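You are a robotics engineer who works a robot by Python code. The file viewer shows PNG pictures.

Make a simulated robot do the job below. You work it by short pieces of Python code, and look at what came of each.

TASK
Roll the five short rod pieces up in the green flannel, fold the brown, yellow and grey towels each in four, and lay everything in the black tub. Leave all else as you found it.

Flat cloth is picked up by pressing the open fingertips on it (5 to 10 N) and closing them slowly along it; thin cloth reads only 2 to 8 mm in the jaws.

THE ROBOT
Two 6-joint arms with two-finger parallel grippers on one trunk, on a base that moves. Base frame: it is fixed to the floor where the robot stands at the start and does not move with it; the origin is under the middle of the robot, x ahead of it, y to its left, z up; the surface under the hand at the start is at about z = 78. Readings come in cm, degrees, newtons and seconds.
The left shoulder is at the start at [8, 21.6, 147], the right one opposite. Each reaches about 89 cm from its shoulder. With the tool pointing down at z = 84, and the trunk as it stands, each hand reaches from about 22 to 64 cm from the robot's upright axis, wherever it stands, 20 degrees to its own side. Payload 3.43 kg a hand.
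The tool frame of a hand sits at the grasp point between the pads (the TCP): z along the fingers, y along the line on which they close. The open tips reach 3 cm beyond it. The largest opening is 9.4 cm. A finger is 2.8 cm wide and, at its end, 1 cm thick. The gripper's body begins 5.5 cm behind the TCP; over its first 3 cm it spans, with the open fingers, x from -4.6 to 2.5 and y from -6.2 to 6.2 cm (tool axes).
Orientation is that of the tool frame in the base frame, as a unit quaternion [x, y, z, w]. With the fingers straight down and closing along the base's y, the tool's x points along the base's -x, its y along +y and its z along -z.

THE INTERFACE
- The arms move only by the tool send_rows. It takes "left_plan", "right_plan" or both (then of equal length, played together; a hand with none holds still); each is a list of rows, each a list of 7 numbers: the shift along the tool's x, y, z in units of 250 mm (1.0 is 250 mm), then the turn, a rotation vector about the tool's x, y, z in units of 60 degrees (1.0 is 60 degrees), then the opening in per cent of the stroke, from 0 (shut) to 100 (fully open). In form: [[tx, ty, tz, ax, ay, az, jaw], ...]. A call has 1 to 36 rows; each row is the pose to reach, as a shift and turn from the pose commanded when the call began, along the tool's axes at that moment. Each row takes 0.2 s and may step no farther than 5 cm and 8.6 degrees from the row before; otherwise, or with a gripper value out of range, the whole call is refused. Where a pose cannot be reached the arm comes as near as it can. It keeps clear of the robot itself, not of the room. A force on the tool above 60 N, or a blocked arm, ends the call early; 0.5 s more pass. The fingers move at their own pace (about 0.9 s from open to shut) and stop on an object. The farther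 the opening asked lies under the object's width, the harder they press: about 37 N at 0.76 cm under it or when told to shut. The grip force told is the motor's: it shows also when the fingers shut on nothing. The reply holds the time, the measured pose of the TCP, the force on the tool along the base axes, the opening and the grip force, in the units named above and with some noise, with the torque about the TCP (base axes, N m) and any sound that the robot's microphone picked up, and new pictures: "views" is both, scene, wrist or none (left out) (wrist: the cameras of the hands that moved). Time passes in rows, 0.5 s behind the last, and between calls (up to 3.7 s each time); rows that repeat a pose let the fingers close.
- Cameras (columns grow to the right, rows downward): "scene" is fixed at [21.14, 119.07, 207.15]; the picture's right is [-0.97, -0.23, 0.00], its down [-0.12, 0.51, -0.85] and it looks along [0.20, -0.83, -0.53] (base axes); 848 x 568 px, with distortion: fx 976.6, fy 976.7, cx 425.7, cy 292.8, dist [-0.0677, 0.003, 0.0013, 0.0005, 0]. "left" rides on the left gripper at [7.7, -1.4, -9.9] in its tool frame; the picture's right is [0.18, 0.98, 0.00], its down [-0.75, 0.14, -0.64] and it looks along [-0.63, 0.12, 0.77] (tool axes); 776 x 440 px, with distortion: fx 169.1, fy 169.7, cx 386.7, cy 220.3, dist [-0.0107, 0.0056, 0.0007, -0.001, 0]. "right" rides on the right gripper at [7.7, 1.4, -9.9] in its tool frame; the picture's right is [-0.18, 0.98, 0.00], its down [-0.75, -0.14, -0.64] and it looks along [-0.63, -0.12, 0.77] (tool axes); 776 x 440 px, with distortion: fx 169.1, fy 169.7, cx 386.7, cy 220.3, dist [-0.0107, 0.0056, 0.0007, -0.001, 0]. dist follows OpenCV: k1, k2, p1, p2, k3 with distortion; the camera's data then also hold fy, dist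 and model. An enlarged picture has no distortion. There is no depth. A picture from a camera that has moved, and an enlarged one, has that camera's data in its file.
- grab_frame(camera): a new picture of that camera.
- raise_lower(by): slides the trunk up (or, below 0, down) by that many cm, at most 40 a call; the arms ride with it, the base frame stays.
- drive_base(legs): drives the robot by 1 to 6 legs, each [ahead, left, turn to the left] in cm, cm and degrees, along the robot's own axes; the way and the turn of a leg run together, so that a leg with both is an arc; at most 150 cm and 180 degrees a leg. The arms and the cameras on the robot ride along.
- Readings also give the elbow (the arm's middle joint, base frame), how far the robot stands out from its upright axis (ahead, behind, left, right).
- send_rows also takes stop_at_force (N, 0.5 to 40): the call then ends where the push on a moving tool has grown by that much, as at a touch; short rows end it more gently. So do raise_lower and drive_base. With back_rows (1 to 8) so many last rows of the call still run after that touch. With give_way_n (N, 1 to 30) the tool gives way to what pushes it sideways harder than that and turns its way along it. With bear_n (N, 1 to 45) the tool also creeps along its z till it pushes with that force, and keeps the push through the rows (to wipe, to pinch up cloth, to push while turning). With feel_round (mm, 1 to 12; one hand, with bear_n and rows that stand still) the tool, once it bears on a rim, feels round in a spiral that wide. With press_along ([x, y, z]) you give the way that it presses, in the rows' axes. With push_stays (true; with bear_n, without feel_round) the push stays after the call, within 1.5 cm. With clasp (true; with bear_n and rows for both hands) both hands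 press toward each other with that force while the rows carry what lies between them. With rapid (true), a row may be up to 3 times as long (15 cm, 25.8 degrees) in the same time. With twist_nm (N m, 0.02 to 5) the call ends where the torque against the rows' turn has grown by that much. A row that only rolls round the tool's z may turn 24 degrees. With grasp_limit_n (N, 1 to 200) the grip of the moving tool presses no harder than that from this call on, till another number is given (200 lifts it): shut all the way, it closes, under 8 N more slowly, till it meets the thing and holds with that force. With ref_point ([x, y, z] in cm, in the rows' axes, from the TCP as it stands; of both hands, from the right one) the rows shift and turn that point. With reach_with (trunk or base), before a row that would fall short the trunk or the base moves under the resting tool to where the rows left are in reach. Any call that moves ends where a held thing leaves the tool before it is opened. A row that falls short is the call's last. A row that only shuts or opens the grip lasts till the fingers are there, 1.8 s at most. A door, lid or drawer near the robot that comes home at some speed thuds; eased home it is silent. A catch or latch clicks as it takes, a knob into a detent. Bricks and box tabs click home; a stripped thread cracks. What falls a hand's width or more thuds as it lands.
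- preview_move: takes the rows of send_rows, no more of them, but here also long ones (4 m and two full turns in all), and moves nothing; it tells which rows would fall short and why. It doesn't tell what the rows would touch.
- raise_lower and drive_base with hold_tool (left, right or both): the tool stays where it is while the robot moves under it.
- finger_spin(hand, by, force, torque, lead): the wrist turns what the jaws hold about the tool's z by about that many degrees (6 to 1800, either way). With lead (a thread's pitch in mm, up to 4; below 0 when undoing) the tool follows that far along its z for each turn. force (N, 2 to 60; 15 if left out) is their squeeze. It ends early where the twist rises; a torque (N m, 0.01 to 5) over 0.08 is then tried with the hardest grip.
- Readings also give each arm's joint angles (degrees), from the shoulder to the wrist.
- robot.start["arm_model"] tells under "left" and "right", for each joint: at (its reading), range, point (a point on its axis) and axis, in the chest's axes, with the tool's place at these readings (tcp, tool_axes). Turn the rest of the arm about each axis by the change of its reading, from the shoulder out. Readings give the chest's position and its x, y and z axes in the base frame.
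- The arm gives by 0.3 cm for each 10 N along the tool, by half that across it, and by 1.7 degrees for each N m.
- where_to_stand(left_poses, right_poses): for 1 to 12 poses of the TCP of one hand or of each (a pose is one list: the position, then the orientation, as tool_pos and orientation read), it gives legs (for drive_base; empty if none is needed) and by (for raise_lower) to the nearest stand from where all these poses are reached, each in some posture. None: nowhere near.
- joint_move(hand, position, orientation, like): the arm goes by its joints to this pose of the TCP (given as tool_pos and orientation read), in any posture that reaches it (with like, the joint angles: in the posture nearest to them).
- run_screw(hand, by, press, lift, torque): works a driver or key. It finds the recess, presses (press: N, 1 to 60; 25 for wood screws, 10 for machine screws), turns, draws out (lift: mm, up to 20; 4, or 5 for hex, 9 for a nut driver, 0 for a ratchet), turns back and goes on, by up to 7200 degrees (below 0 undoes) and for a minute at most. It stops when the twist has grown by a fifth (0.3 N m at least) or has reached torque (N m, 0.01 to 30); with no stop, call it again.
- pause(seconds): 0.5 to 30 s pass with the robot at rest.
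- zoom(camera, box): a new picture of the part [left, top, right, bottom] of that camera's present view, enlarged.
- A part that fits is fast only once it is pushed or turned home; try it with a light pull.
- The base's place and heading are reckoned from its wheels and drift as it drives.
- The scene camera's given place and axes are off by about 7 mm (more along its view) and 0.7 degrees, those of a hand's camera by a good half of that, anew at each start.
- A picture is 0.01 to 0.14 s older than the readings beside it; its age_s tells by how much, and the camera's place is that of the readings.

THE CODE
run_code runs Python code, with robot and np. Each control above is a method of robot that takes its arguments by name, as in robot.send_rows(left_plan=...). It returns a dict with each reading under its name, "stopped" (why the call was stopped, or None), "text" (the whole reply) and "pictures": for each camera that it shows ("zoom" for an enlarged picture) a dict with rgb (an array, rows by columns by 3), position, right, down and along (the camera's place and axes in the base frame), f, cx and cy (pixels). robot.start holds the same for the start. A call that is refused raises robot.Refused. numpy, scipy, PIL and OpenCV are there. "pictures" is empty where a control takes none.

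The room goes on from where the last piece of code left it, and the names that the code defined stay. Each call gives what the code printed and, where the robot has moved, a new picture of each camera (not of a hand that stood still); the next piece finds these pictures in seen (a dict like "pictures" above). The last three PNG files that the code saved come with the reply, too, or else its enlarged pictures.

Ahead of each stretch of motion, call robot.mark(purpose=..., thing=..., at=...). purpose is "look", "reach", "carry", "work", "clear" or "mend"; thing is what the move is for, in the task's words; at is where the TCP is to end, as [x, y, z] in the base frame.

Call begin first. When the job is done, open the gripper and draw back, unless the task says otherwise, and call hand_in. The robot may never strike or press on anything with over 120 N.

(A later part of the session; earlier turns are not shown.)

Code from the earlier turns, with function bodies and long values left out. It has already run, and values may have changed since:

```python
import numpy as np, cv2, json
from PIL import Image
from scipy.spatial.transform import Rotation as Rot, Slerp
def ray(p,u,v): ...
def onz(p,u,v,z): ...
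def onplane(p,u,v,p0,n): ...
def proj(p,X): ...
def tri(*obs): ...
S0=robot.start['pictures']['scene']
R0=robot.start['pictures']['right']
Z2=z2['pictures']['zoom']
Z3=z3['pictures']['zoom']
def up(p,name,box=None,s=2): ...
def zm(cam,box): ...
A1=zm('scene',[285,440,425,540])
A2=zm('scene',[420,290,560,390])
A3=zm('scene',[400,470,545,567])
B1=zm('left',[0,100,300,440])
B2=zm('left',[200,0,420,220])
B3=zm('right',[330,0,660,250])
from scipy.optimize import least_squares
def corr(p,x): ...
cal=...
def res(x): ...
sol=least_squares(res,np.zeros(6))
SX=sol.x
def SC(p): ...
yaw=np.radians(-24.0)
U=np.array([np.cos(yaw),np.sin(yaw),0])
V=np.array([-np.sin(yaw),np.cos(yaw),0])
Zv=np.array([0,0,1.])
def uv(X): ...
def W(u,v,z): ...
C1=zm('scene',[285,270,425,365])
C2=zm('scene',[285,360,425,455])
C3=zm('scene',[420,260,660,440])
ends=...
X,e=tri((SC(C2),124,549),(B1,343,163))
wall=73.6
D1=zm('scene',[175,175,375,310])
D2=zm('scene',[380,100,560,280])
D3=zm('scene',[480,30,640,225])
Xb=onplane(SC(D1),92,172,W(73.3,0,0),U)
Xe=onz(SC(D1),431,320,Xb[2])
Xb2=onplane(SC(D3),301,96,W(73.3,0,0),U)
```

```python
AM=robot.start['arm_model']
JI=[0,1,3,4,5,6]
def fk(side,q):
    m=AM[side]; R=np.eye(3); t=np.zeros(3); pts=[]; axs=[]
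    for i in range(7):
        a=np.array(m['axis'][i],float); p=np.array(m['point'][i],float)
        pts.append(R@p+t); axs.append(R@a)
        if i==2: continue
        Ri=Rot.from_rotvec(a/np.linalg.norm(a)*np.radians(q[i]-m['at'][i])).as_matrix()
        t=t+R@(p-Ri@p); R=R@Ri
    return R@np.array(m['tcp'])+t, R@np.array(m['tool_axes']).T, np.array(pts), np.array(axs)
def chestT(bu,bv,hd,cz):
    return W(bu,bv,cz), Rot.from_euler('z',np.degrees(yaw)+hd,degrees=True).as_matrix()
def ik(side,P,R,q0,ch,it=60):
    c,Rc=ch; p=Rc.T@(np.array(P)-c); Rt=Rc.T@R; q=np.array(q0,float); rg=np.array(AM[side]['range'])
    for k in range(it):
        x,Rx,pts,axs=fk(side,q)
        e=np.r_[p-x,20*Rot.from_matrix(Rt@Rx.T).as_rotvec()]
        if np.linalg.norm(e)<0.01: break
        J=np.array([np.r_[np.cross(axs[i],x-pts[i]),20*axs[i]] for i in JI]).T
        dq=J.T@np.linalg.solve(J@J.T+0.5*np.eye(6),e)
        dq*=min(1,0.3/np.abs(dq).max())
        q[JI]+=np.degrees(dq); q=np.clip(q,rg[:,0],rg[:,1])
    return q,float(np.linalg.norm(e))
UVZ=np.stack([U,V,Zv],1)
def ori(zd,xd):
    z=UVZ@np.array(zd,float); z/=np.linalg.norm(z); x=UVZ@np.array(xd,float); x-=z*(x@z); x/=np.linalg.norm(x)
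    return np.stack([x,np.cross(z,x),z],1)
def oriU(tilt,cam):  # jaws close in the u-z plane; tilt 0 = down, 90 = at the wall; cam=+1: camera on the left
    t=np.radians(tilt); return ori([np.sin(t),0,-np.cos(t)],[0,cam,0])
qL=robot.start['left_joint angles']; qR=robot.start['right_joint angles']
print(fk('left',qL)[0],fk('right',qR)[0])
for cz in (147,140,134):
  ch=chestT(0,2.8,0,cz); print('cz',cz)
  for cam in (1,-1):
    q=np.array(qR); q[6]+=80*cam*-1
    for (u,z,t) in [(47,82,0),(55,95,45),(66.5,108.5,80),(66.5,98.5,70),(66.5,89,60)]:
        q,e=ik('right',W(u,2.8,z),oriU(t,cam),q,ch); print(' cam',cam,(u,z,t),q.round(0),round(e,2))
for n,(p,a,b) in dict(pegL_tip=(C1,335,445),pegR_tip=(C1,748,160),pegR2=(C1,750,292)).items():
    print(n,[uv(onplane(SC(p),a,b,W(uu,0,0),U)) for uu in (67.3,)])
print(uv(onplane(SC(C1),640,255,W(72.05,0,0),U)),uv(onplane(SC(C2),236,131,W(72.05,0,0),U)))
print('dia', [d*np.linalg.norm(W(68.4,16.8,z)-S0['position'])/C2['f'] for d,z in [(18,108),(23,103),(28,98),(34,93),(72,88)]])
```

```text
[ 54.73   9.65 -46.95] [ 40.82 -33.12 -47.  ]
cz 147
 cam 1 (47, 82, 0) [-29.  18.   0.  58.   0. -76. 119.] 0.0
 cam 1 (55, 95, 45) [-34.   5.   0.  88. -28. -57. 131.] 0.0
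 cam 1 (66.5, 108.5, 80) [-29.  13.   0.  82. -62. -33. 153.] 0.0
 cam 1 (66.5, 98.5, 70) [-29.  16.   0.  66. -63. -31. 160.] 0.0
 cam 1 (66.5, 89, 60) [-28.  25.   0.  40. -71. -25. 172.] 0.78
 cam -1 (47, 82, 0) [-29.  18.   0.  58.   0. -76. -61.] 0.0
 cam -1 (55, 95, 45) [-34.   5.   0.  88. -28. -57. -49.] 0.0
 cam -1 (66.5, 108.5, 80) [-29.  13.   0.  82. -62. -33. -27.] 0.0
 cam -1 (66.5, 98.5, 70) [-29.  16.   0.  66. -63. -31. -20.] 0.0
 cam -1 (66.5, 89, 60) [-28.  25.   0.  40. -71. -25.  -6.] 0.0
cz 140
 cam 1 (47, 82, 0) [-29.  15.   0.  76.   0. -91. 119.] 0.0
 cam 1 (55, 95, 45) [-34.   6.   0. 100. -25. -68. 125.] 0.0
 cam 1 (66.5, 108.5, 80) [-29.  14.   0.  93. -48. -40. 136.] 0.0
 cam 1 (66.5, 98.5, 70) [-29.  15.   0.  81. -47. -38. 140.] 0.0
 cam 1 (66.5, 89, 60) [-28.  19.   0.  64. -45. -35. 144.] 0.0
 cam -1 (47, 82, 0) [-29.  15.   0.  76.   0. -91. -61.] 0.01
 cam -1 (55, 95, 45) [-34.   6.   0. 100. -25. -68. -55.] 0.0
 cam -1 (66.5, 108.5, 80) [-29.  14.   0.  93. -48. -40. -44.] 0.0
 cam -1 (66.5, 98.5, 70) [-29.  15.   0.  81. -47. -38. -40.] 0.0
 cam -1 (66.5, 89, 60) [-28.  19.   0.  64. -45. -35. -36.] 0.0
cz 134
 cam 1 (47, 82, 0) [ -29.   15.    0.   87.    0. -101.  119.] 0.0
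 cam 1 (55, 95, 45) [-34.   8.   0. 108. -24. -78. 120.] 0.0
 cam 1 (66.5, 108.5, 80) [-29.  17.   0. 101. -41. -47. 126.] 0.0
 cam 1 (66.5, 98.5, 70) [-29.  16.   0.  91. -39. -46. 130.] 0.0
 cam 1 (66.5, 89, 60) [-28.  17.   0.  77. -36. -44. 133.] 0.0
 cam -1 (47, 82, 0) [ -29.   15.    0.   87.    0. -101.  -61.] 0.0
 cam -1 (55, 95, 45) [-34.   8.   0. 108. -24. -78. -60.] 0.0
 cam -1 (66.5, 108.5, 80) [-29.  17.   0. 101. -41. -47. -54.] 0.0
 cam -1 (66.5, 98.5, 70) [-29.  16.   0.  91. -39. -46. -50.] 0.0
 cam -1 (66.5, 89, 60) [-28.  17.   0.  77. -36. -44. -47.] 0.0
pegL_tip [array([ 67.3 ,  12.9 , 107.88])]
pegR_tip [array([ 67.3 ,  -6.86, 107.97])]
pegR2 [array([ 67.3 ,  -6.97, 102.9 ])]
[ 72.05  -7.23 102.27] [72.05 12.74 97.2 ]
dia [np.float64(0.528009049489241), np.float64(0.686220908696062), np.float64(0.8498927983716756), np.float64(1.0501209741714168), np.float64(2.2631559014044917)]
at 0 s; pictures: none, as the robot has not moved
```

```python
from scipy.interpolate import PchipInterpolator, CubicHermiteSpline
R00=np.diag([-1.,1,-1])
def Re(ps,th,ph):
    return UVZ@Rot.from_euler('ZY',[ps,-th],degrees=True).as_matrix()@R00@Rot.from_euler('z',ph,degrees=True).as_matrix()
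ST={k:v for k,v in robot.start.items() if k not in('pictures','text','arm_model')}
OFF=np.zeros(3)   # reckoned base frame minus my table frame
CUR={'left':np.r_[uv(ST['left_tool_pos']),0,0,-24,9.4],'right':np.r_[uv(ST['right_tool_pos']),0,0,-24,9.4]}
def meas(s): return np.array(ST[s+'_tool_pos'],float), Rot.from_quat(ST[s+'_orientation']).as_matrix()
def sync(s):
    P,R=meas(s); c=CUR[s].copy()
    f=lambda e: np.r_[Rot.from_matrix(Re(*e).T@R).as_rotvec()*57.3,0.02*(e-c[3:6])]
    e=least_squares(f,c[3:6]).x
    CUR[s]=np.r_[uv(P),e,c[6]]
def upd(r,show=True):
    for k,v in r.items():
        if k not in('pictures','text'): ST[k]=v
    for s in('left','right'): sync(s)
    if show: stat(r)
    return r
def stat(r=None):
    if r is not None:
        known=('t:','left_','right_','trunk','robot x','stands','chest')
        extra=[l for l in r['text'].split('\n') if l.strip() and not l.startswith(known)]
        print('t',r.get('t'),'stopped:',r['stopped'],extra if extra else '')
    for s in('left','right'):
        print(' ',s[0],CUR[s][:6].round(2),'w',ST[s+'_grip_width'],'gf',ST[s+'_grip_force'],'F',uv(ST[s+'_wrist_force']).round(1),'q',np.array(ST[s+'_joint angles'])[JI].round(0))
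def interp(start,wps,ns):
    t=np.r_[0,np.cumsum(ns)]; Y=np.array([start]+[list(w) for w in wps],float)
    d=PchipInterpolator(t,Y).derivative()(t) if len(t)>2 else np.zeros_like(Y)
    d[0]=0; d[-1]=0
    return CubicHermiteSpline(t,Y,d)(np.arange(1,t[-1]+1))
def steps(start,path):
    A=np.vstack([start,path]); dp=np.linalg.norm(np.diff(A[:,:3],axis=0),axis=1)
    Rs=Rot.from_matrix(np.array([Re(*a[3:6]) for a in A]))
    return dp,np.degrees((Rs[:-1].inv()*Rs[1:]).magnitude())
def plan(left=None,right=None,ns=None,vmax=4.5,wmax=8.0,start=None):
    H={s:w for s,w in(('left',left),('right',right)) if w is not None}; st=start or CUR
    k=len(next(iter(H.values()))); ns=list(ns) if ns is not None else [2]*k
    for it in range(200):
        out={s:interp(st[s],H[s],ns) for s in H}; bad=set(); t=np.cumsum(ns)
        for s in H:
            dp,da=steps(st[s],out[s])
            for i in np.where((dp>vmax)|(da>wmax))[0]: bad.add(int(np.searchsorted(t,i+1)))
        if not bad: break
        for b in bad: ns[b]+=1
    return out
def torows(s,path):
    P0,R0_=meas(s); rows=[]
    for a in path:
        sh=R0_.T@(W(*a[:3])-P0)/25; rv=np.degrees(Rot.from_matrix(R0_.T@Re(*a[3:6])).as_rotvec())/60
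        rows.append([float(x) for x in np.r_[sh,rv,np.clip(a[6]/9.4*100,0,100)]])
    return rows
def chest():
    return np.array(ST['chest position'],float), np.array(ST['chest axes'],float).T
BOX={'table':[36,73.6,-56,21.4,74,78],'wall':[73.6,90,-200,200,0,250],'board':[72,74,-13,18.8,84.5,111],
 'pegL':[67.3,72,12.2,13.4,86,109],'pegR':[67.3,72,-7.6,-6.4,86,109],'rail':[55.8,57.4,-52,37,140.3,141.9],
 'brL':[55,74,35.5,36.7,139.5,142.5],'brR':[55,74,-52,-51,139.5,142.5],
 'brown':[54.6,58.5,9,33,122.5,142.6],'yellow':[54.6,58.5,-18.4,5.3,122.3,142.6],'grey':[54.6,58.5,-46.8,-22.7,122.8,142.6],
 'tubL':[37,72,-21,-20.5,78,88],'tubR':[37,72,-50,-49.3,78,88],'tubN':[36.8,37.4,-50,-20.5,78,88],'tubF':[71.4,72,-50,-20.5,78,88]}
def handpts(s,jaw):
    p=[]; h=jaw/2
    for sg in(1,-1):
        for x in(-1.4,1.4):
            for (y,z) in[(h,3),(h+1,3),(h+1.2,1.5),(h+1.6,0),(h+1.8,-2),(h+2.2,-4.5)]: p.append([x,sg*y,z,0])
        for x in(-2.5,0,2.5):
            for z in(-5.5,-8,-11.5): p.append([x,sg*6.2,z,0]); p.append([x,sg*3,z,0])
    for y in(-2.5,2.5):
        for z in(-6.5,-11.5): p.append([-4.6,y,z,0])
    p+= [[7.7,-1.4 if s=='left' else 1.4,-10.5,2.3],[0,0,-14.5,4.3],[0,0,-20.5,4.6]]
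    return np.array(p)
def armpts(s,a,q,ch):
    hp=handpts(s,a[6]); P=(Re(*a[3:6])@hp[:,:3].T).T+W(*a[:3]); r=list(hp[:,3])
    _,_,pts,_=fk(s,q); c,Rc=ch; el=Rc@pts[3]+c; wr=Rc@pts[5]+c; sh=Rc@pts[1]+c
    ex=[el+(wr-el)*f for f in np.linspace(0,.9,7)]+[sh+(el-sh)*f for f in(.4,.6,.8)]
    r+= [5.5,5.3,5,4.6,4.3,4,3.8,6,6,5.5]
    return np.vstack([P,ex])@UVZ, np.array(r)
def check(paths,ch=None,q0=None,skip=(),verbose=True,thr=2.5):
    ch=ch or chest(); n=len(next(iter(paths.values()))); Q={}; AP={}
    for s in('left','right'):
        q=np.array((q0 or {}).get(s,ST[s+'_joint angles']),float)
        if s not in paths: AP[s]=[armpts(s,CUR[s],q,ch)]*n; continue
        qs=[]; es=[]; AP[s]=[]; cl={}
        for i,a in enumerate(paths[s]):
            q,e=ik(s,W(*a[:3]),Re(*a[3:6]),q,ch); qs.append(q); es.append(e)
            P,r=armpts(s,a,q,ch); AP[s].append((P,r))
            for k,b in BOX.items():
                if k in skip: continue
                b=np.array(b); D=np.maximum(b[::2]-P,P-b[1::2]); d=np.linalg.norm(np.maximum(D,0),axis=1)+np.minimum(D.max(1),0)-r
                if d.min()<cl.get(k,(99,))[0]: cl[k]=(round(float(d.min()),1),i,int(d.argmin()))
        qs=np.array(qs); Q[s]=qs
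        if verbose: print(s,n,'rows; ik err',round(max(es),2),'@',int(np.argmax(es)),'qmin',qs.min(0)[JI].round(0),'qmax',qs.max(0)[JI].round(0),'dq',np.abs(np.diff(qs,axis=0)).max().round(0) if n>1 else 0,{k:v for k,v in cl.items() if v[0]<thr})
    ds=[(np.linalg.norm(a[0][:,None]-b[0][None],axis=2)-a[1][:,None]-b[1][None]).min() for a,b in zip(AP['left'],AP['right'])]
    if verbose: print(' arm gap',round(min(ds),1),'@',int(np.argmin(ds)))
    return Q
def run(paths,views='none',show=True,**kw):
    n=len(next(iter(paths.values()))); k=int(np.ceil(n/36)); r=None
    for part in np.array_split(np.arange(n),k):
        args={s+'_plan':torows(s,p[part]) for s,p in paths.items()}
        if views!='none' and part[-1]==n-1: args['views']=views
        r=robot.send_rows(**args,**kw)
        for s,p in paths.items(): CUR[s]=p[part[-1]].copy()
        upd(r,show and (part[-1]==n-1 or bool(r['stopped'])))
        if r['stopped']: break
    return r
def pv(paths):
    r=robot.preview_move(**{s+'_plan':torows(s,p[:36]) for s,p in paths.items()}); print(r['text'][:700]); return r
def mark(purpose,thing,a): robot.mark(purpose=purpose,thing=thing,at=[round(float(x),1) for x in W(*a[:3])])
def back(u,z,th,d): t=np.radians(th); return u-d*np.sin(t), z+d*np.cos(t)
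for n,(p,a,b) in dict(r1=(C1,455,326),r2a=(C1,414,489),r2b=(C1,660,318),r3=(C1,601,486),r4=(C2,625,50)).items(): print(n,uv(onplane(SC(p),a,b,W(68.4,0,0),U)))
u0,z0=back(68.4,108.05,80,2.3+4.0)
P=plan(right=[[55,-6,101.5,0,33,-55,6],[u0,2.8,z0,0,80,-90,2.6]])
check(P); pv(P)
```

```text
r1 [ 68.4    6.15 108.07]
r2a [ 68.4    8.27 103.21]
r2b [ 68.4   -3.72 103.16]
r3 [68.4  -0.66 98.32]
r4 [68.4  -1.79 93.49]
right 18 rows; ik err 0.01 @ 17 qmin [ -13.   -9.  106.  -62. -113.  -38.] qmax [ 19.   1. 119.  -0. -42. -20.] dq 7.0 {'yellow': (-0.2, 0, 66)}
 arm gap 17.2 @ 17
every row is in reach
at 0 s; pictures: scene
```

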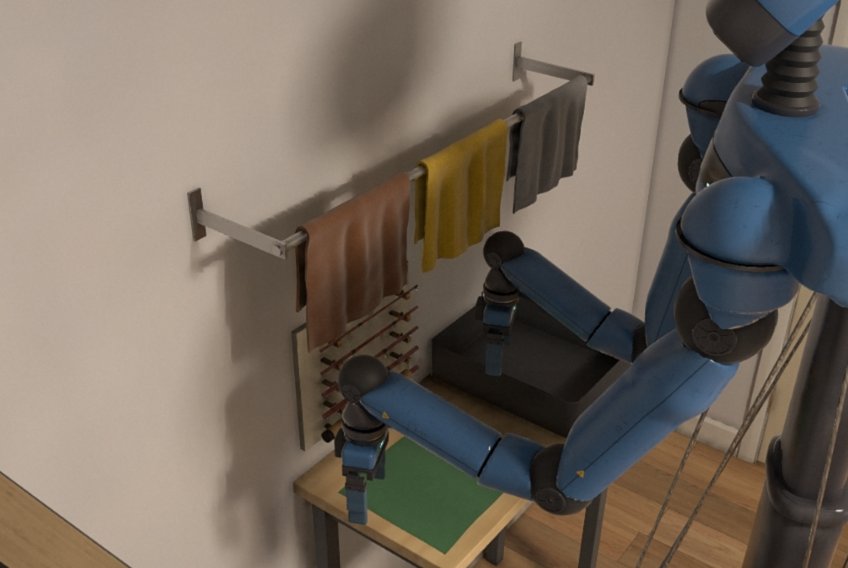

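```python
ug,zg=back(68.4,108.05,80,2.25)
mark('reach','top rod piece',[ug,2.8,zg])
r=run(P,views='both')
print(r['text'])
PR1=r['pictures']['right']
E1=zm('scene',[290,250,450,400]); E2=zm('right',[230,60,560,300])
print(proj(E2,[W(68.4,v,108.05) for v in(2.8,-3,-7,-11)]))
```

```text
t 3.9 stopped: None ["right joints allow a turn about the tool's z of: [200.0, -140.0]"]
  l [ 46.1   31.11  99.94   0.     0.   -24.  ] w 9.41 gf 0.1 F [-0.1  0.1  0.2] q [ -14.   22.   86.    0. -107.   14.]
  r [ 62.2    2.82 109.12   0.13  80.   -89.88] w 2.65 gf 0.2 F [ 2.  -1.2  0.3] q [-13.  -5. 106. -62. -42. -28.]
t: 3.9
left_tool_pos: [54.77, 9.67, 99.94]
left_orientation: [0.0, 1.0, 0.0, 0.0]
left_wrist_force: [-0.1, 0.1, 0.2]
left_torque: [-0.01, 0.02, -0.04]
left_grip_width: 9.41
left_grip_force: 0.1
left_joint angles: [-14.3, 21.6, 0.0, 85.5, 0.0, -107.1, 14.3]
left_elbow: [24.3, 17.4, 114.7]
right_tool_pos: [57.97, -22.72, 109.12]
right_orientation: [-0.417, 0.642, -0.538, 0.351]
right_wrist_force: [1.3, -1.9, 0.3]
right_torque: [-0.44, 0.38, 0.39]
right_grip_width: 2.65
right_grip_force: 0.2
right_joint angles: [-12.6, -5.3, 0.0, 105.7, -61.8, -41.6, -28.3]
right_elbow: [8.3, -21.5, 110.6]
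right joints allow a turn about the tool's z of: [200.0, -140.0]
trunk travel left (down, up): [-80.2, 3.8]
robot x, y, heading: [-0.04, 0.03, 0.2]
stands out: [62.0, 33.0, 30.0, 30.0]
chest position: [0.04, 0.0, 147.0]
chest axes: [[1.0, 0.0, -0.0003], [0.0, 1.0, 0.0], [0.0003, 0.0, 1.0]]
[[ 370.03  216.78]
 [ 345.31   96.93]
 [ 318.83  -31.5 ]
 [ 276.89 -234.97]]
at 4 s; pictures: scene, right, 020_zoom.png, 021_zoom.png
```

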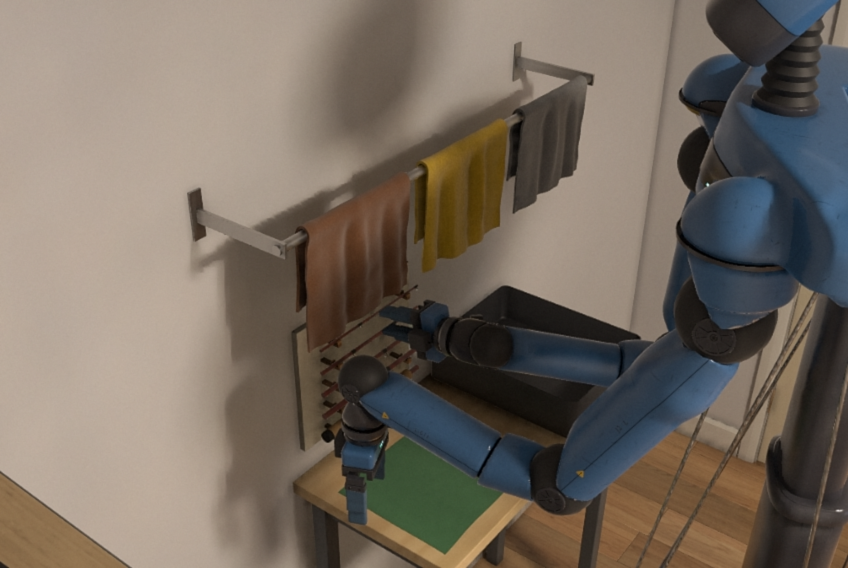

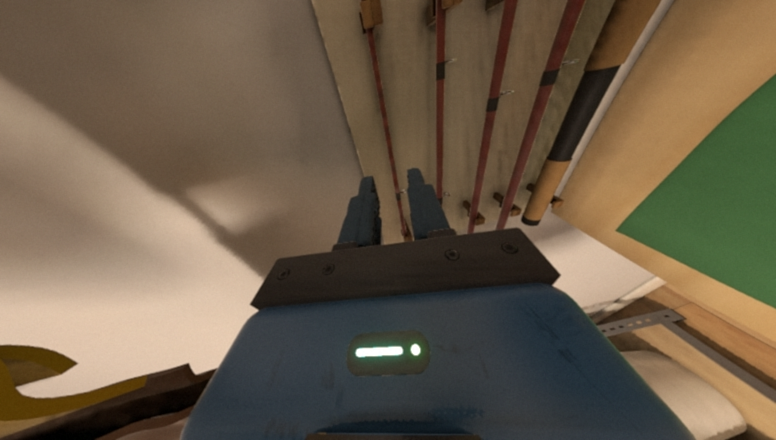

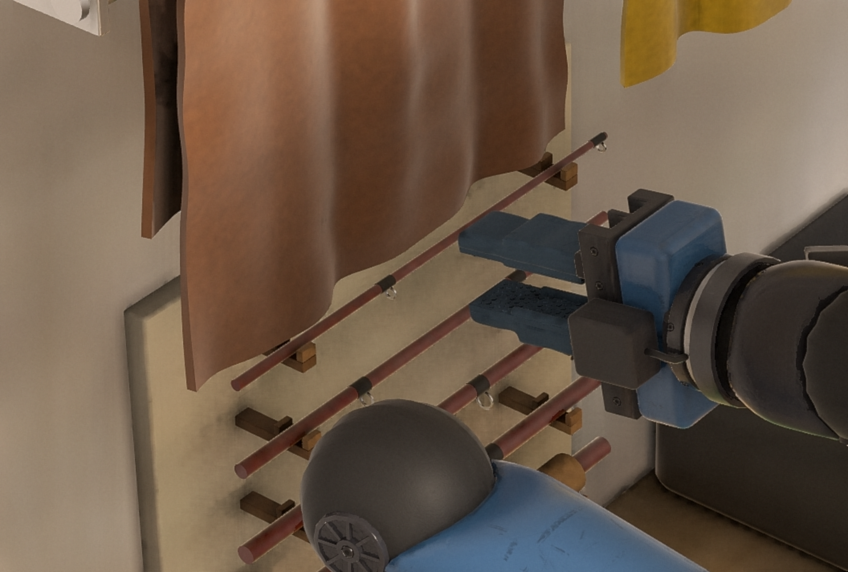

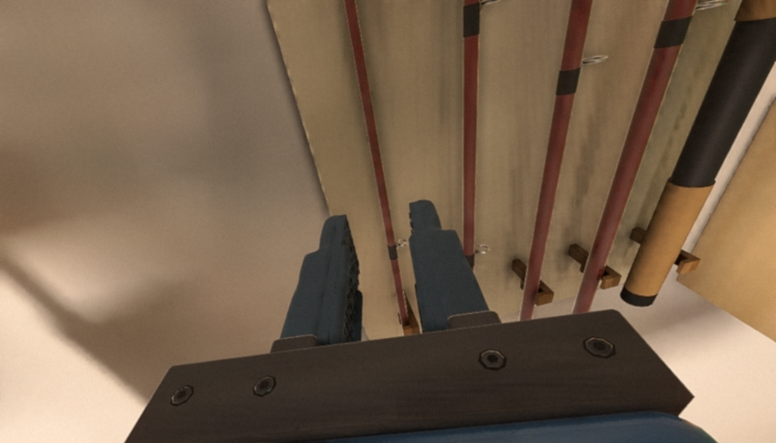

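```python
def tp(s,pts):
    P0,R0_=meas(s); return (R0_@np.atleast_2d(np.array(pts,float)).T).T+P0
def draw(p,lines,name,s=1):
    im=cv2.resize(p['rgb'].copy(),None,fx=s,fy=s,interpolation=cv2.INTER_CUBIC)
    for L,c in lines:
        q=(proj(p,L)+0.5)*s-0.5
        for a in q: cv2.circle(im,(int(round(a[0])),int(round(a[1]))),2,c,-1)
    Image.fromarray(im).save(name)
h=ST['right_grip_width']/2
tips=tp('right',[[x,sg*y,3] for sg in(1,-1) for x in(1.4,-1.4) for y in(h,h+1)])
rods=[[W(68.4,v,z) for v in np.arange(-11,17,2)] for z in(108.05,103.15,98.25,93.2,88.1)]
F1=zm('scene',[355,285,445,345]); F2=zm('right',[320,130,500,250])
draw(SC(F1),[(tips,(0,255,0))]+[(x,(0,255,255)) for x in rods],'a.png')
draw(F2,[(tips,(0,255,0))]+[(x,(0,255,255)) for x in rods],'b.png')
draw(PR1,[(tips,(0,255,0))]+[(x,(0,255,255)) for x in rods],'c.png',2)
```

```text
at 4 s; pictures: a.png, b.png, c.png
```

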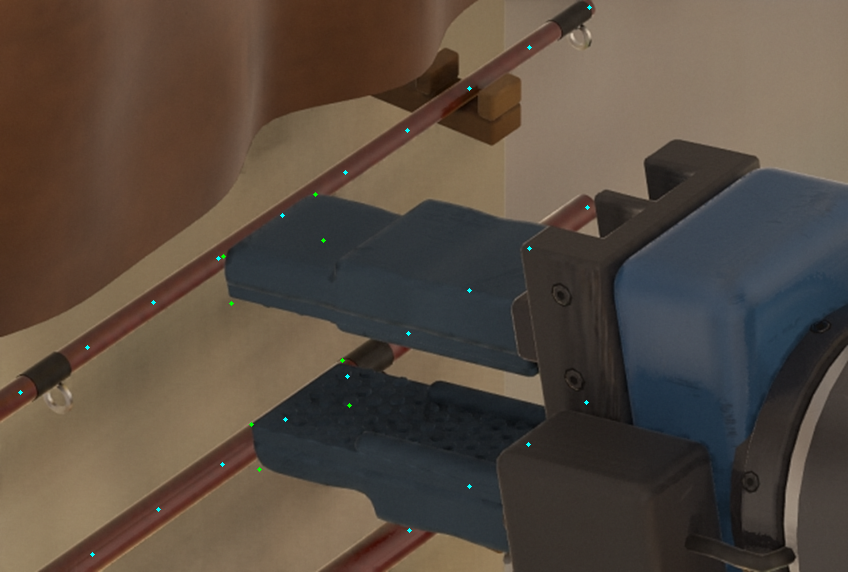

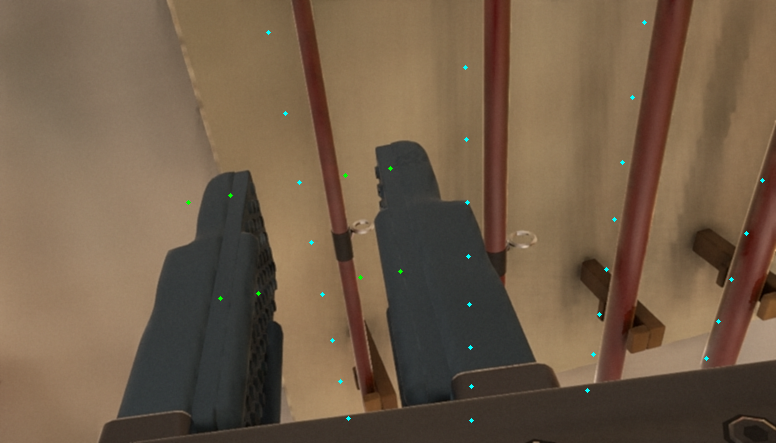

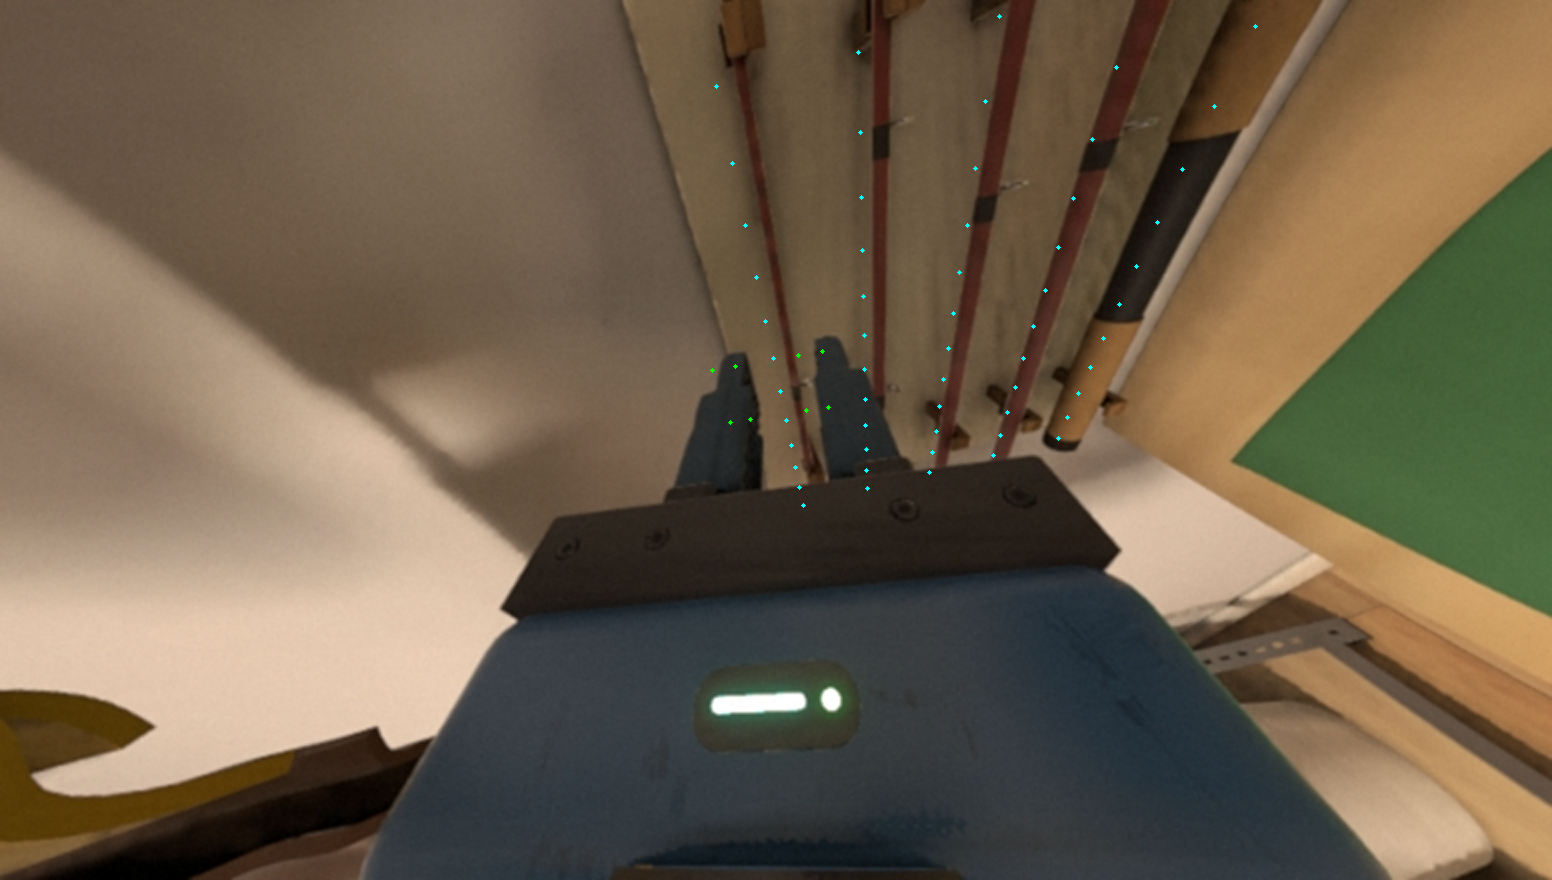

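```python
def hcorr(p,x):
    q=dict(p); Rc=np.stack([p['right'],p['down'],p['along']],1).astype(float); R=Rc@Rot.from_rotvec(np.radians(x[:3])).as_matrix()
    q['right'],q['down'],q['along']=R.T; q['position']=np.array(p['position'])+Rc@x[3:6]; return q
calR=[(PR1,W(68.4,-3.72,103.16),(440.3,71.3),1),(PR1,W(68.4,-0.66,98.3),(492.8,104.3),1),(PR1,W(68.5,-1.79,93.3),(549.3,77.8),1.5),(F2,W(68.4,6.15,108.07),(343,246),3),(F2,W(68.4,8.27,103.2),(497,263),3),
 (PR1,W(64.45,18.4,78.2),(615.8,230.3),1),(B3,W(39.35,18.6,78.2),(587,187),2)]
tipsR=tp('right',[[1.3,-h,2.95],[1.3,h,2.95]]); calR+=[(F2,tipsR[0],(249,171),4),(F2,tipsR[1],(376,146),4)]
def fitcam(cal):
    def res(x): return np.r_[np.concatenate([(proj(hcorr(p,x),X)[0]-uv_)/s for p,X,uv_,s in cal]),x[:3]/0.6,x[3:]/0.5]
    s=least_squares(res,np.zeros(6)); print(s.x,res(s.x)); return s.x
RX=fitcam(calR); RC=lambda p:hcorr(p,RX)
for n,(p,u,v) in dict(Rnl=(B3,587,187),Rnr=(B3,245,69),Rfr=(B3,179,351)).items(): print(n,uv(onz(RC(p),u,v,78.2)))
P=plan(right=[[ug,2.8,zg,0,80,-90,2.6],[ug,2.8,zg,0,80,-90,0]],ns=[4,1]); check(P)
r=run(P,grasp_limit_n=15)
F1=zm('scene',[320,275,440,355])
```

```text
[-0.18  0.23  0.26 -0.73  0.61  0.54] [-0.31  1.35 -0.52  0.61  0.98 -2.22 -1.44  1.02 -1.92  0.83 -0.12 -0.02  0.63 -0.03  2.22 -1.45  0.54 -0.6  -0.31  0.38  0.43 -1.46  1.21  1.07]
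Rnl [39.38 18.49 78.2 ]
Rnr [ 39.59 -13.31  78.2 ]
Rfr [ 64.38 -13.34  78.2 ]
right 5 rows; ik err 0.01 @ 0 qmin [-12.  -4.  99. -62. -41. -29.] qmax [ -9.  -0. 105. -61. -38. -28.] dq 2.0 {}
 arm gap 17.0 @ 3
t 7.1 stopped: None ["right joints allow a turn about the tool's z of: [200.0, -140.0]"]
  l [ 46.09  31.11  99.94   0.     0.   -24.  ] w 9.41 gf 0.0 F [-0.1  0.1  0.3] q [ -14.   22.   86.    0. -107.   14.]
  r [ 66.18   2.73 108.49  -0.33  80.01 -89.92] w 0.39 gf 15.9 F [ 1.8 -0.5  0.3] q [ -9.  -0.  99. -61. -38. -29.]
at 7 s; pictures: scene, right, 026_zoom.png
```

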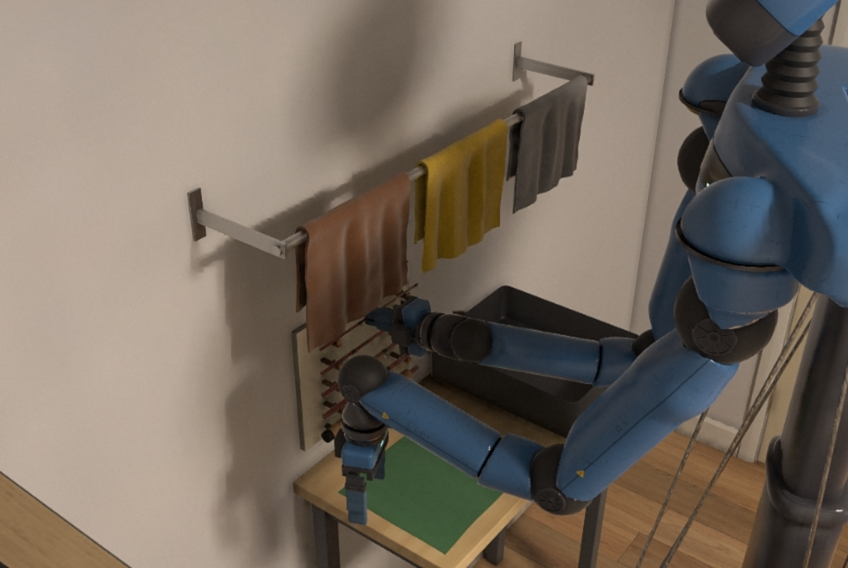

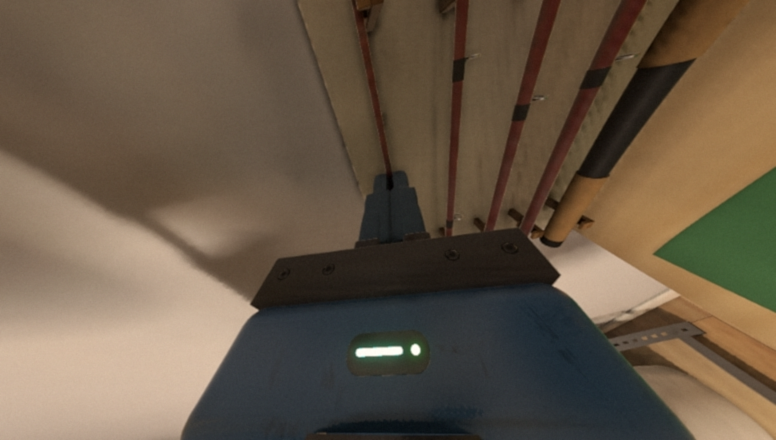

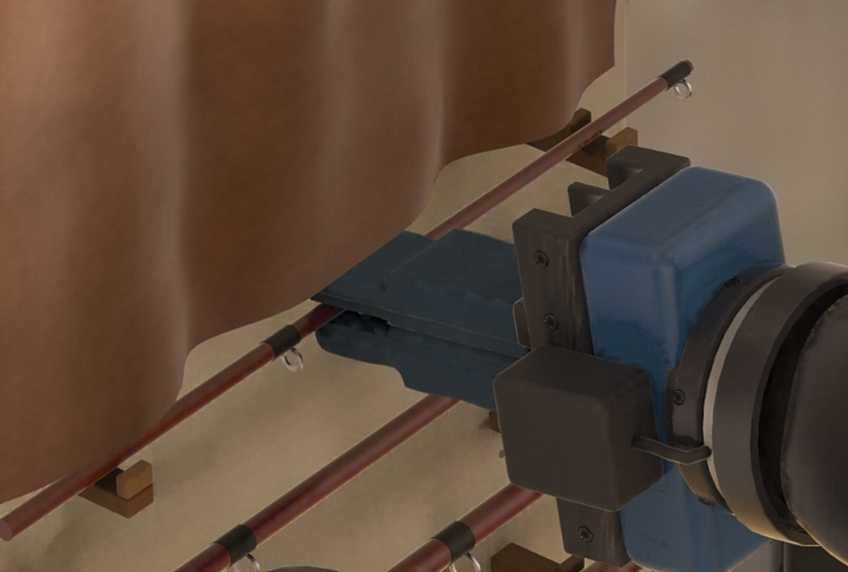

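```python
mark('carry','top rod piece onto the green flannel',[45.6,2.6,81.3])
P=plan(right=[[ug-0.1,2.75,zg+1.8,0,80,-90,0],[ug-4,2.7,zg+1.6,0,76,-90,0],[52,2.6,96,0,36,-90,0],[45.6,2.6,82.3,0,0,-90,0]],ns=[3,2,5,6]); check(P)
r=run(P)
P=plan(right=[[45.6,2.6,80.6,0,0,-90,0]],ns=[8])
r=run(P,stop_at_force=5)
F1=zm('scene',[330,410,520,540])
```

```text
right 18 rows; ik err 0.01 @ 17 qmin [-16.  -9.  81. -60. -82. -57.] qmax [ -9.   1. 113.   0. -38. -30.] dq 6.0 {'table': (1.3, 17, 0)}
 arm gap 17.0 @ 0
t 11.1 stopped: None ["right joints allow a turn about the tool's z of: [230.0, -110.0]"]
  l [ 46.1   31.1   99.94   0.     0.   -24.  ] w 9.41 gf 0.1 F [-0.   0.1  0.3] q [ -14.   22.   86.    0. -107.   14.]
  r [ 45.55   2.4   82.23  -0.32   0.07 -90.65] w 0.39 gf 15.7 F [0.6 1.4 0.7] q [ -9.   1.  82.  -0. -82. -58.]
t 13.2 stopped: stopped in row 8 (right hand): the force on the tool changed by as much as was asked; the commanded pose now lies on the row's line, as far along as the tool got ["right joints allow a turn about the tool's z of: [230.0, -110.0]", "stopped in row 8 (right hand): the force on the tool changed by as much as was asked; the commanded pose now lies on the row's line, as far along as the tool got"]
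  l [ 46.09  31.11  99.94   0.     0.   -24.  ] w 9.41 gf 0.1 F [ 0.3 -0.3  0.8] q [ -14.   22.   86.    0. -107.   14.]
  r [ 45.65   2.64  81.12  -0.64  -0.19 -90.4 ] w 0.39 gf 16.5 F [1. 2. 1.] q [ -9.   1.  78.   0. -80. -57.]
at 13 s; pictures: scene, right, 030_zoom.png
```

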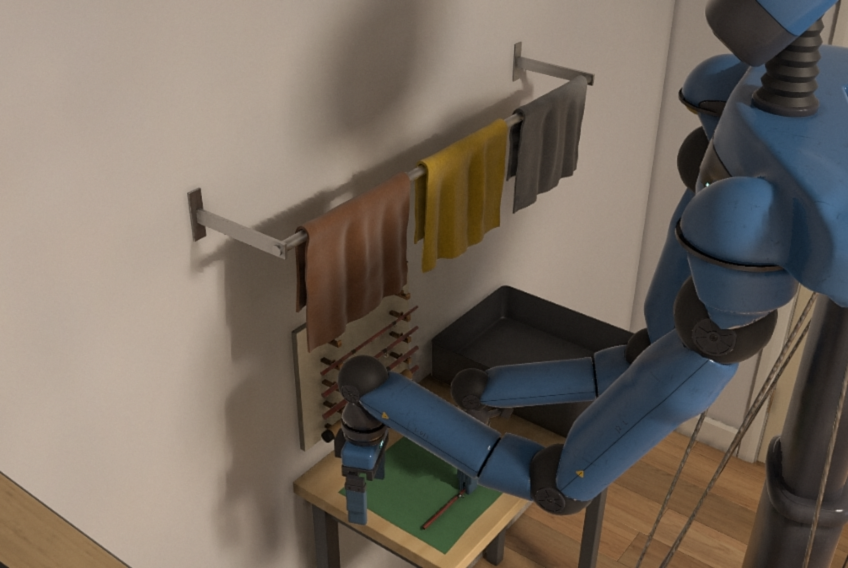

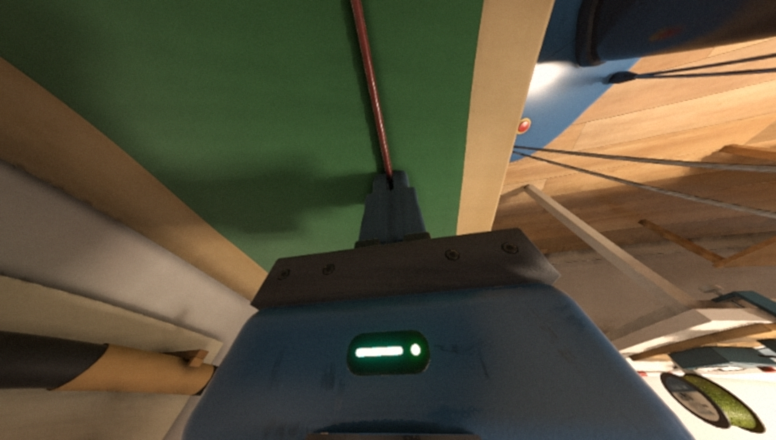

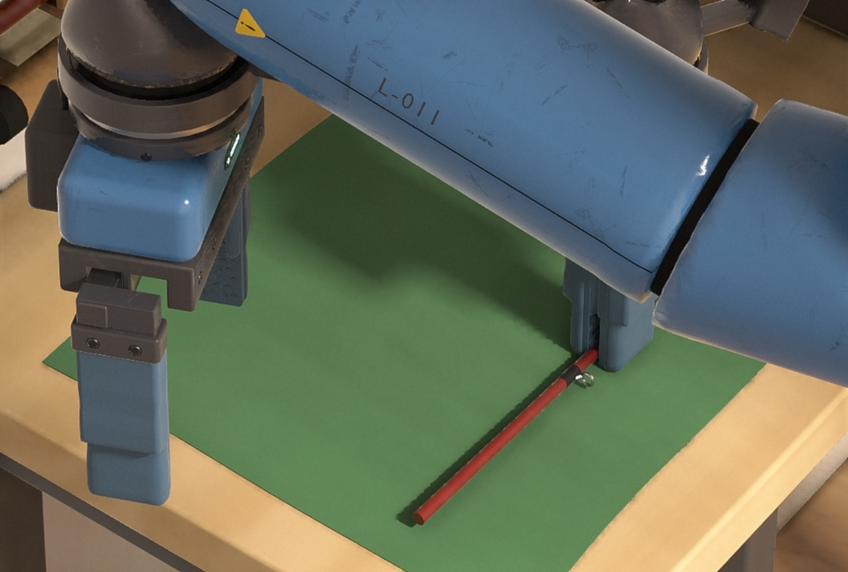

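```python
def stat(r=None):
    if r is not None:
        known=('t:','left_','right_','trunk','robot x','stands','chest','right joints','left joints','stopped')
        extra=[l for l in r['text'].split('\n') if l.strip() and not l.startswith(known)]
        print('t',r.get('t'),'stopped:',r['stopped'],extra if extra else '')
    for s in('left','right'):
        print(' ',s[0],CUR[s][:6].round(2),'w',ST[s+'_grip_width'],'gf',ST[s+'_grip_force'],'F',uv(ST[s+'_wrist_force']).round(1),'q',np.array(ST[s+'_joint angles'])[JI].round(0))
def cat(*Ps):
    return {s:np.vstack([p[s] for p in Ps]) for s in Ps[0]}
def last(P): 
    d={s:CUR[s].copy() for s in CUR}; d.update({s:p[-1].copy() for s,p in P.items()}); return d
def fetch_rod(zr,th,depth,op,v=2.8,ur=68.4):
    c=CUR['right']; ug,zg=back(ur,zr,th,3-depth); up_,zp=back(ur,zr,th,3-depth+3.5)
    um,zm_=(c[0]+up_)/2-1.0,(c[2]+zp)/2+2.0
    P=plan(right=[[c[0]+0.2,c[1],c[2]+3.5,0,4,-90,op],[um,v,max(zm_,c[2]+6),0,th*0.5,-90,op],[up_,v,zp,0,th-2,-90,op],[ug,v,zg,0,th,-90,op]],ns=[3,3,4,4])
    mark('reach','next rod piece',[ug,v,zg]); check(P); r=run(P,show=False)
    if r['stopped']: stat(r); return r
    return run({'right':np.array([[ug,v,zg,0,th,-90,0]])})
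mark('clear','top rod piece',[45.6,2.6,81.3])
r=run({'right':np.array([[45.62,2.62,81.25,0,0,-90,0],[45.62,2.62,81.25,0,0,-90,2.6]])})
r=fetch_rod(103.15,70,0.7,2.6)
F1=zm('scene',[330,410,520,540]); F2=zm('scene',[310,290,430,370])
```

```text
t 14.0 stopped: None 
  l [ 46.08  31.1   99.95   0.     0.   -24.  ] w 9.41 gf 0.0 F [ 0.3 -0.3  0.9] q [ -14.   22.   86.    0. -107.   14.]
  r [ 45.56   2.56  81.19  -0.35  -0.19 -90.68] w 2.6 gf 0.0 F [ 1.2  2.1 -0.1] q [ -9.   1.  79.   0. -80. -58.]
right 18 rows; ik err 0.01 @ 0 qmin [-13.  -6.  80. -49. -83. -57.] qmax [ -8.   1. 107.  -0. -41. -37.] dq 5.0 {'table': (0.8, 0, 1), 'board': (2.2, 17, 31)}
 arm gap 16.9 @ 6
t 19.2 stopped: None 
  l [ 46.1   31.1   99.94   0.     0.   -24.  ] w 9.41 gf 0.1 F [ 0.2 -0.5  0.9] q [ -14.   22.   86.    0. -107.   14.]
  r [ 66.3    2.72 103.92  -0.13  69.71 -90.16] w 0.99 gf 0.0 F [ 2.3 -0.4  1.5] q [ -8.   1.  96. -48. -42. -38.]
at 19 s; pictures: scene, right, 035_zoom.png, 036_zoom.png
```

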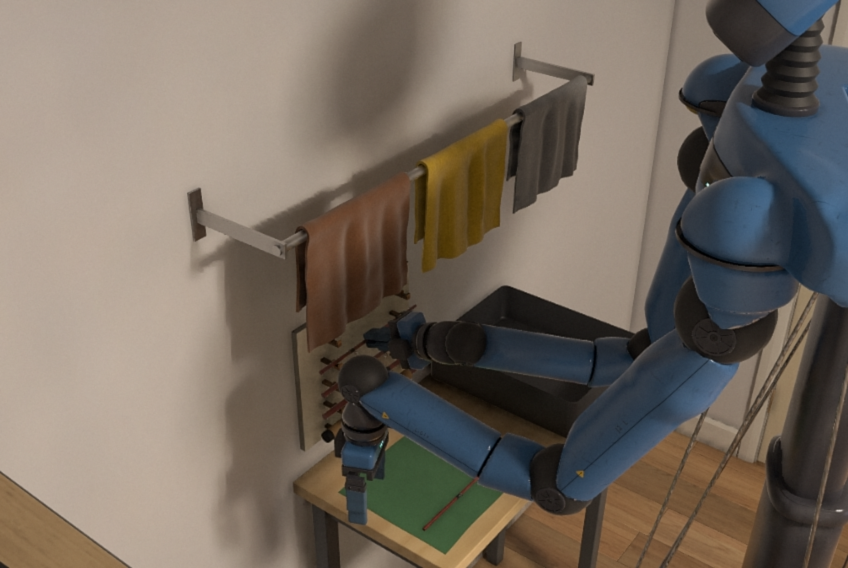

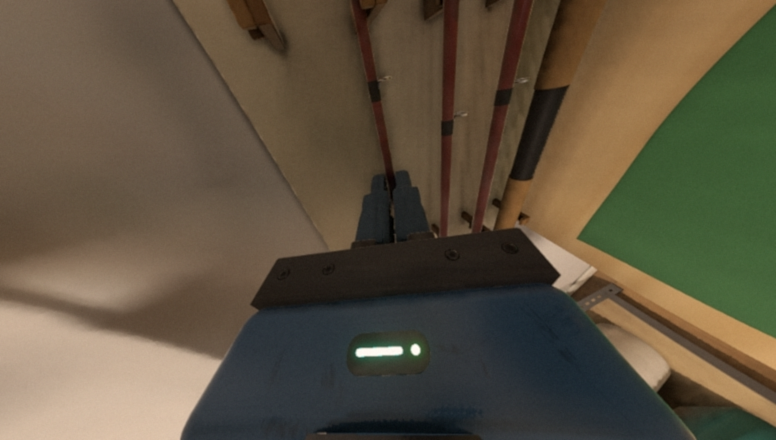

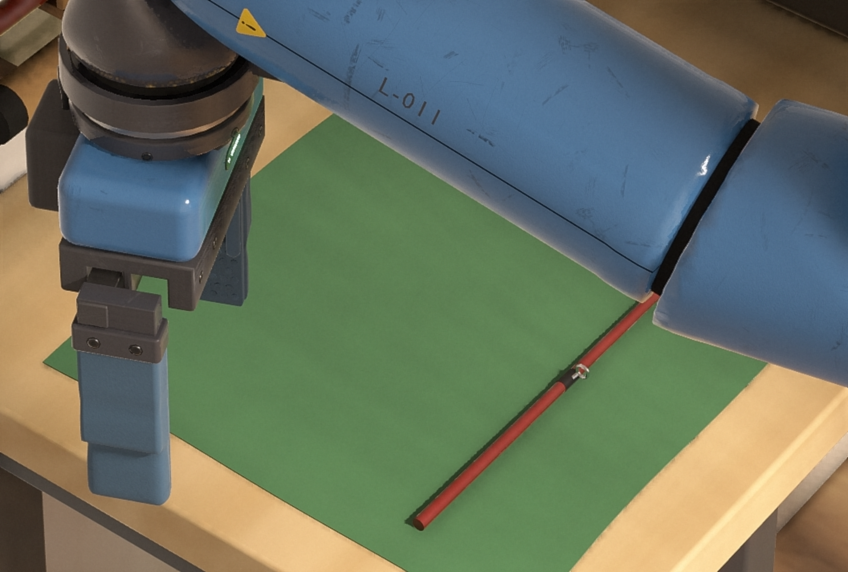

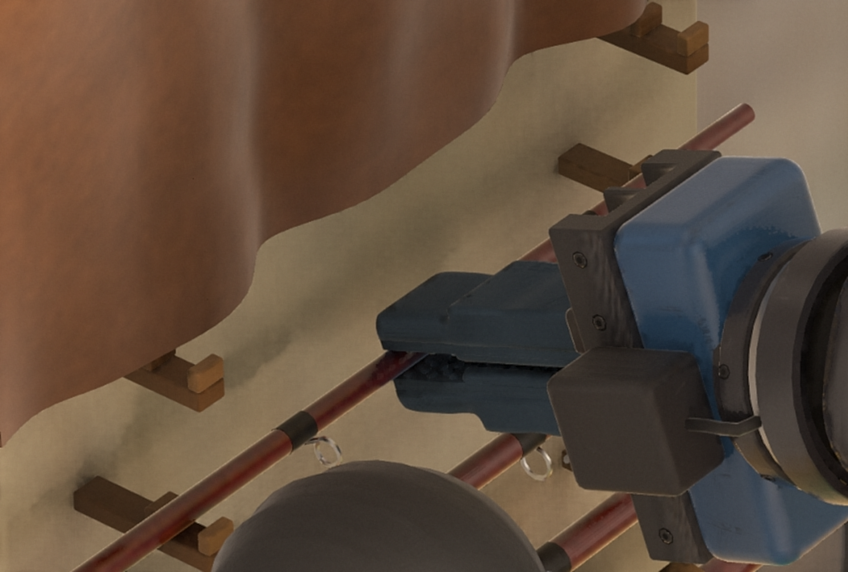

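```python
def jaw(left=None,right=None,n=1,**kw):
    args={}
    for s,w in(('left',left),('right',right)):
        if w is not None: args[s+'_plan']=[[0,0,0,0,0,0,float(np.clip(w/9.4*100,0,100))]]*n; CUR[s][6]=w
    return upd(robot.send_rows(**args,**kw))
print([uv(onz(SC(F1),a,b,78.4)) for a,b in[(420,524),(652,299)]])
r=jaw(right=0)
def place_rod(th,up,zt,v=2.75,lift=1.8):
    c=CUR['right']; mark('carry','rod piece onto the green flannel',[up,v,zt])
    um,zm_=(c[0]-4+up)/2-0.5,(c[2]+lift+zt+3)/2+1.5
    P=plan(right=[[c[0]-0.1,c[1],c[2]+lift,0,th,-90,0],[c[0]-4,v,c[2]+lift-0.1,0,th-4,-90,0],[um,v,zm_,0,th*0.45,-90,0],[up+0.1,v,zt+2.0,0,0,-90,0],[up,v,zt,0,0,-90,0]],ns=[3,2,3,4,4]); check(P)
    return run(P)
if 0.4<ST['right_grip_width']<0.8 and ST['right_grip_force']>8:
    r=place_rod(70,46.5,81.85)
F1=zm('scene',[380,440,520,540])
```

```text
[array([45.75, 16.3 , 78.4 ]), array([45.79, -0.55, 78.4 ])]
t 19.7 stopped: None 
  l [ 46.08  31.1   99.95   0.     0.   -24.  ] w 9.41 gf 0.1 F [ 0.2 -0.4  0.9] q [ -14.   22.   86.    0. -107.   14.]
  r [ 66.31   2.74 104.    -0.13  69.71 -90.16] w 0.57 gf 33.5 F [ 2.  -0.4  1.2] q [ -8.   1.  96. -48. -42. -38.]
right 21 rows; ik err 0.01 @ 18 qmin [-13.  -5.  79. -48. -86. -58.] qmax [ -8.   2. 110.   0. -42. -39.] dq 5.0 {'table': (0.8, 20, 0)}
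 arm gap 16.9 @ 16
t 24.2 stopped: None 
  l [ 46.1   31.1   99.94   0.     0.   -24.  ] w 9.41 gf 0.1 F [ 1.  -0.6  0.2] q [ -14.   22.   86.    0. -107.   14.]
  r [ 46.56   2.78  81.71   0.53   0.13 -89.48] w 0.6 gf 16.2 F [-0.1  0.6 -1.3] q [ -8.   2.  79.   0. -80. -58.]
at 24 s; pictures: scene, right, 040_zoom.png
```

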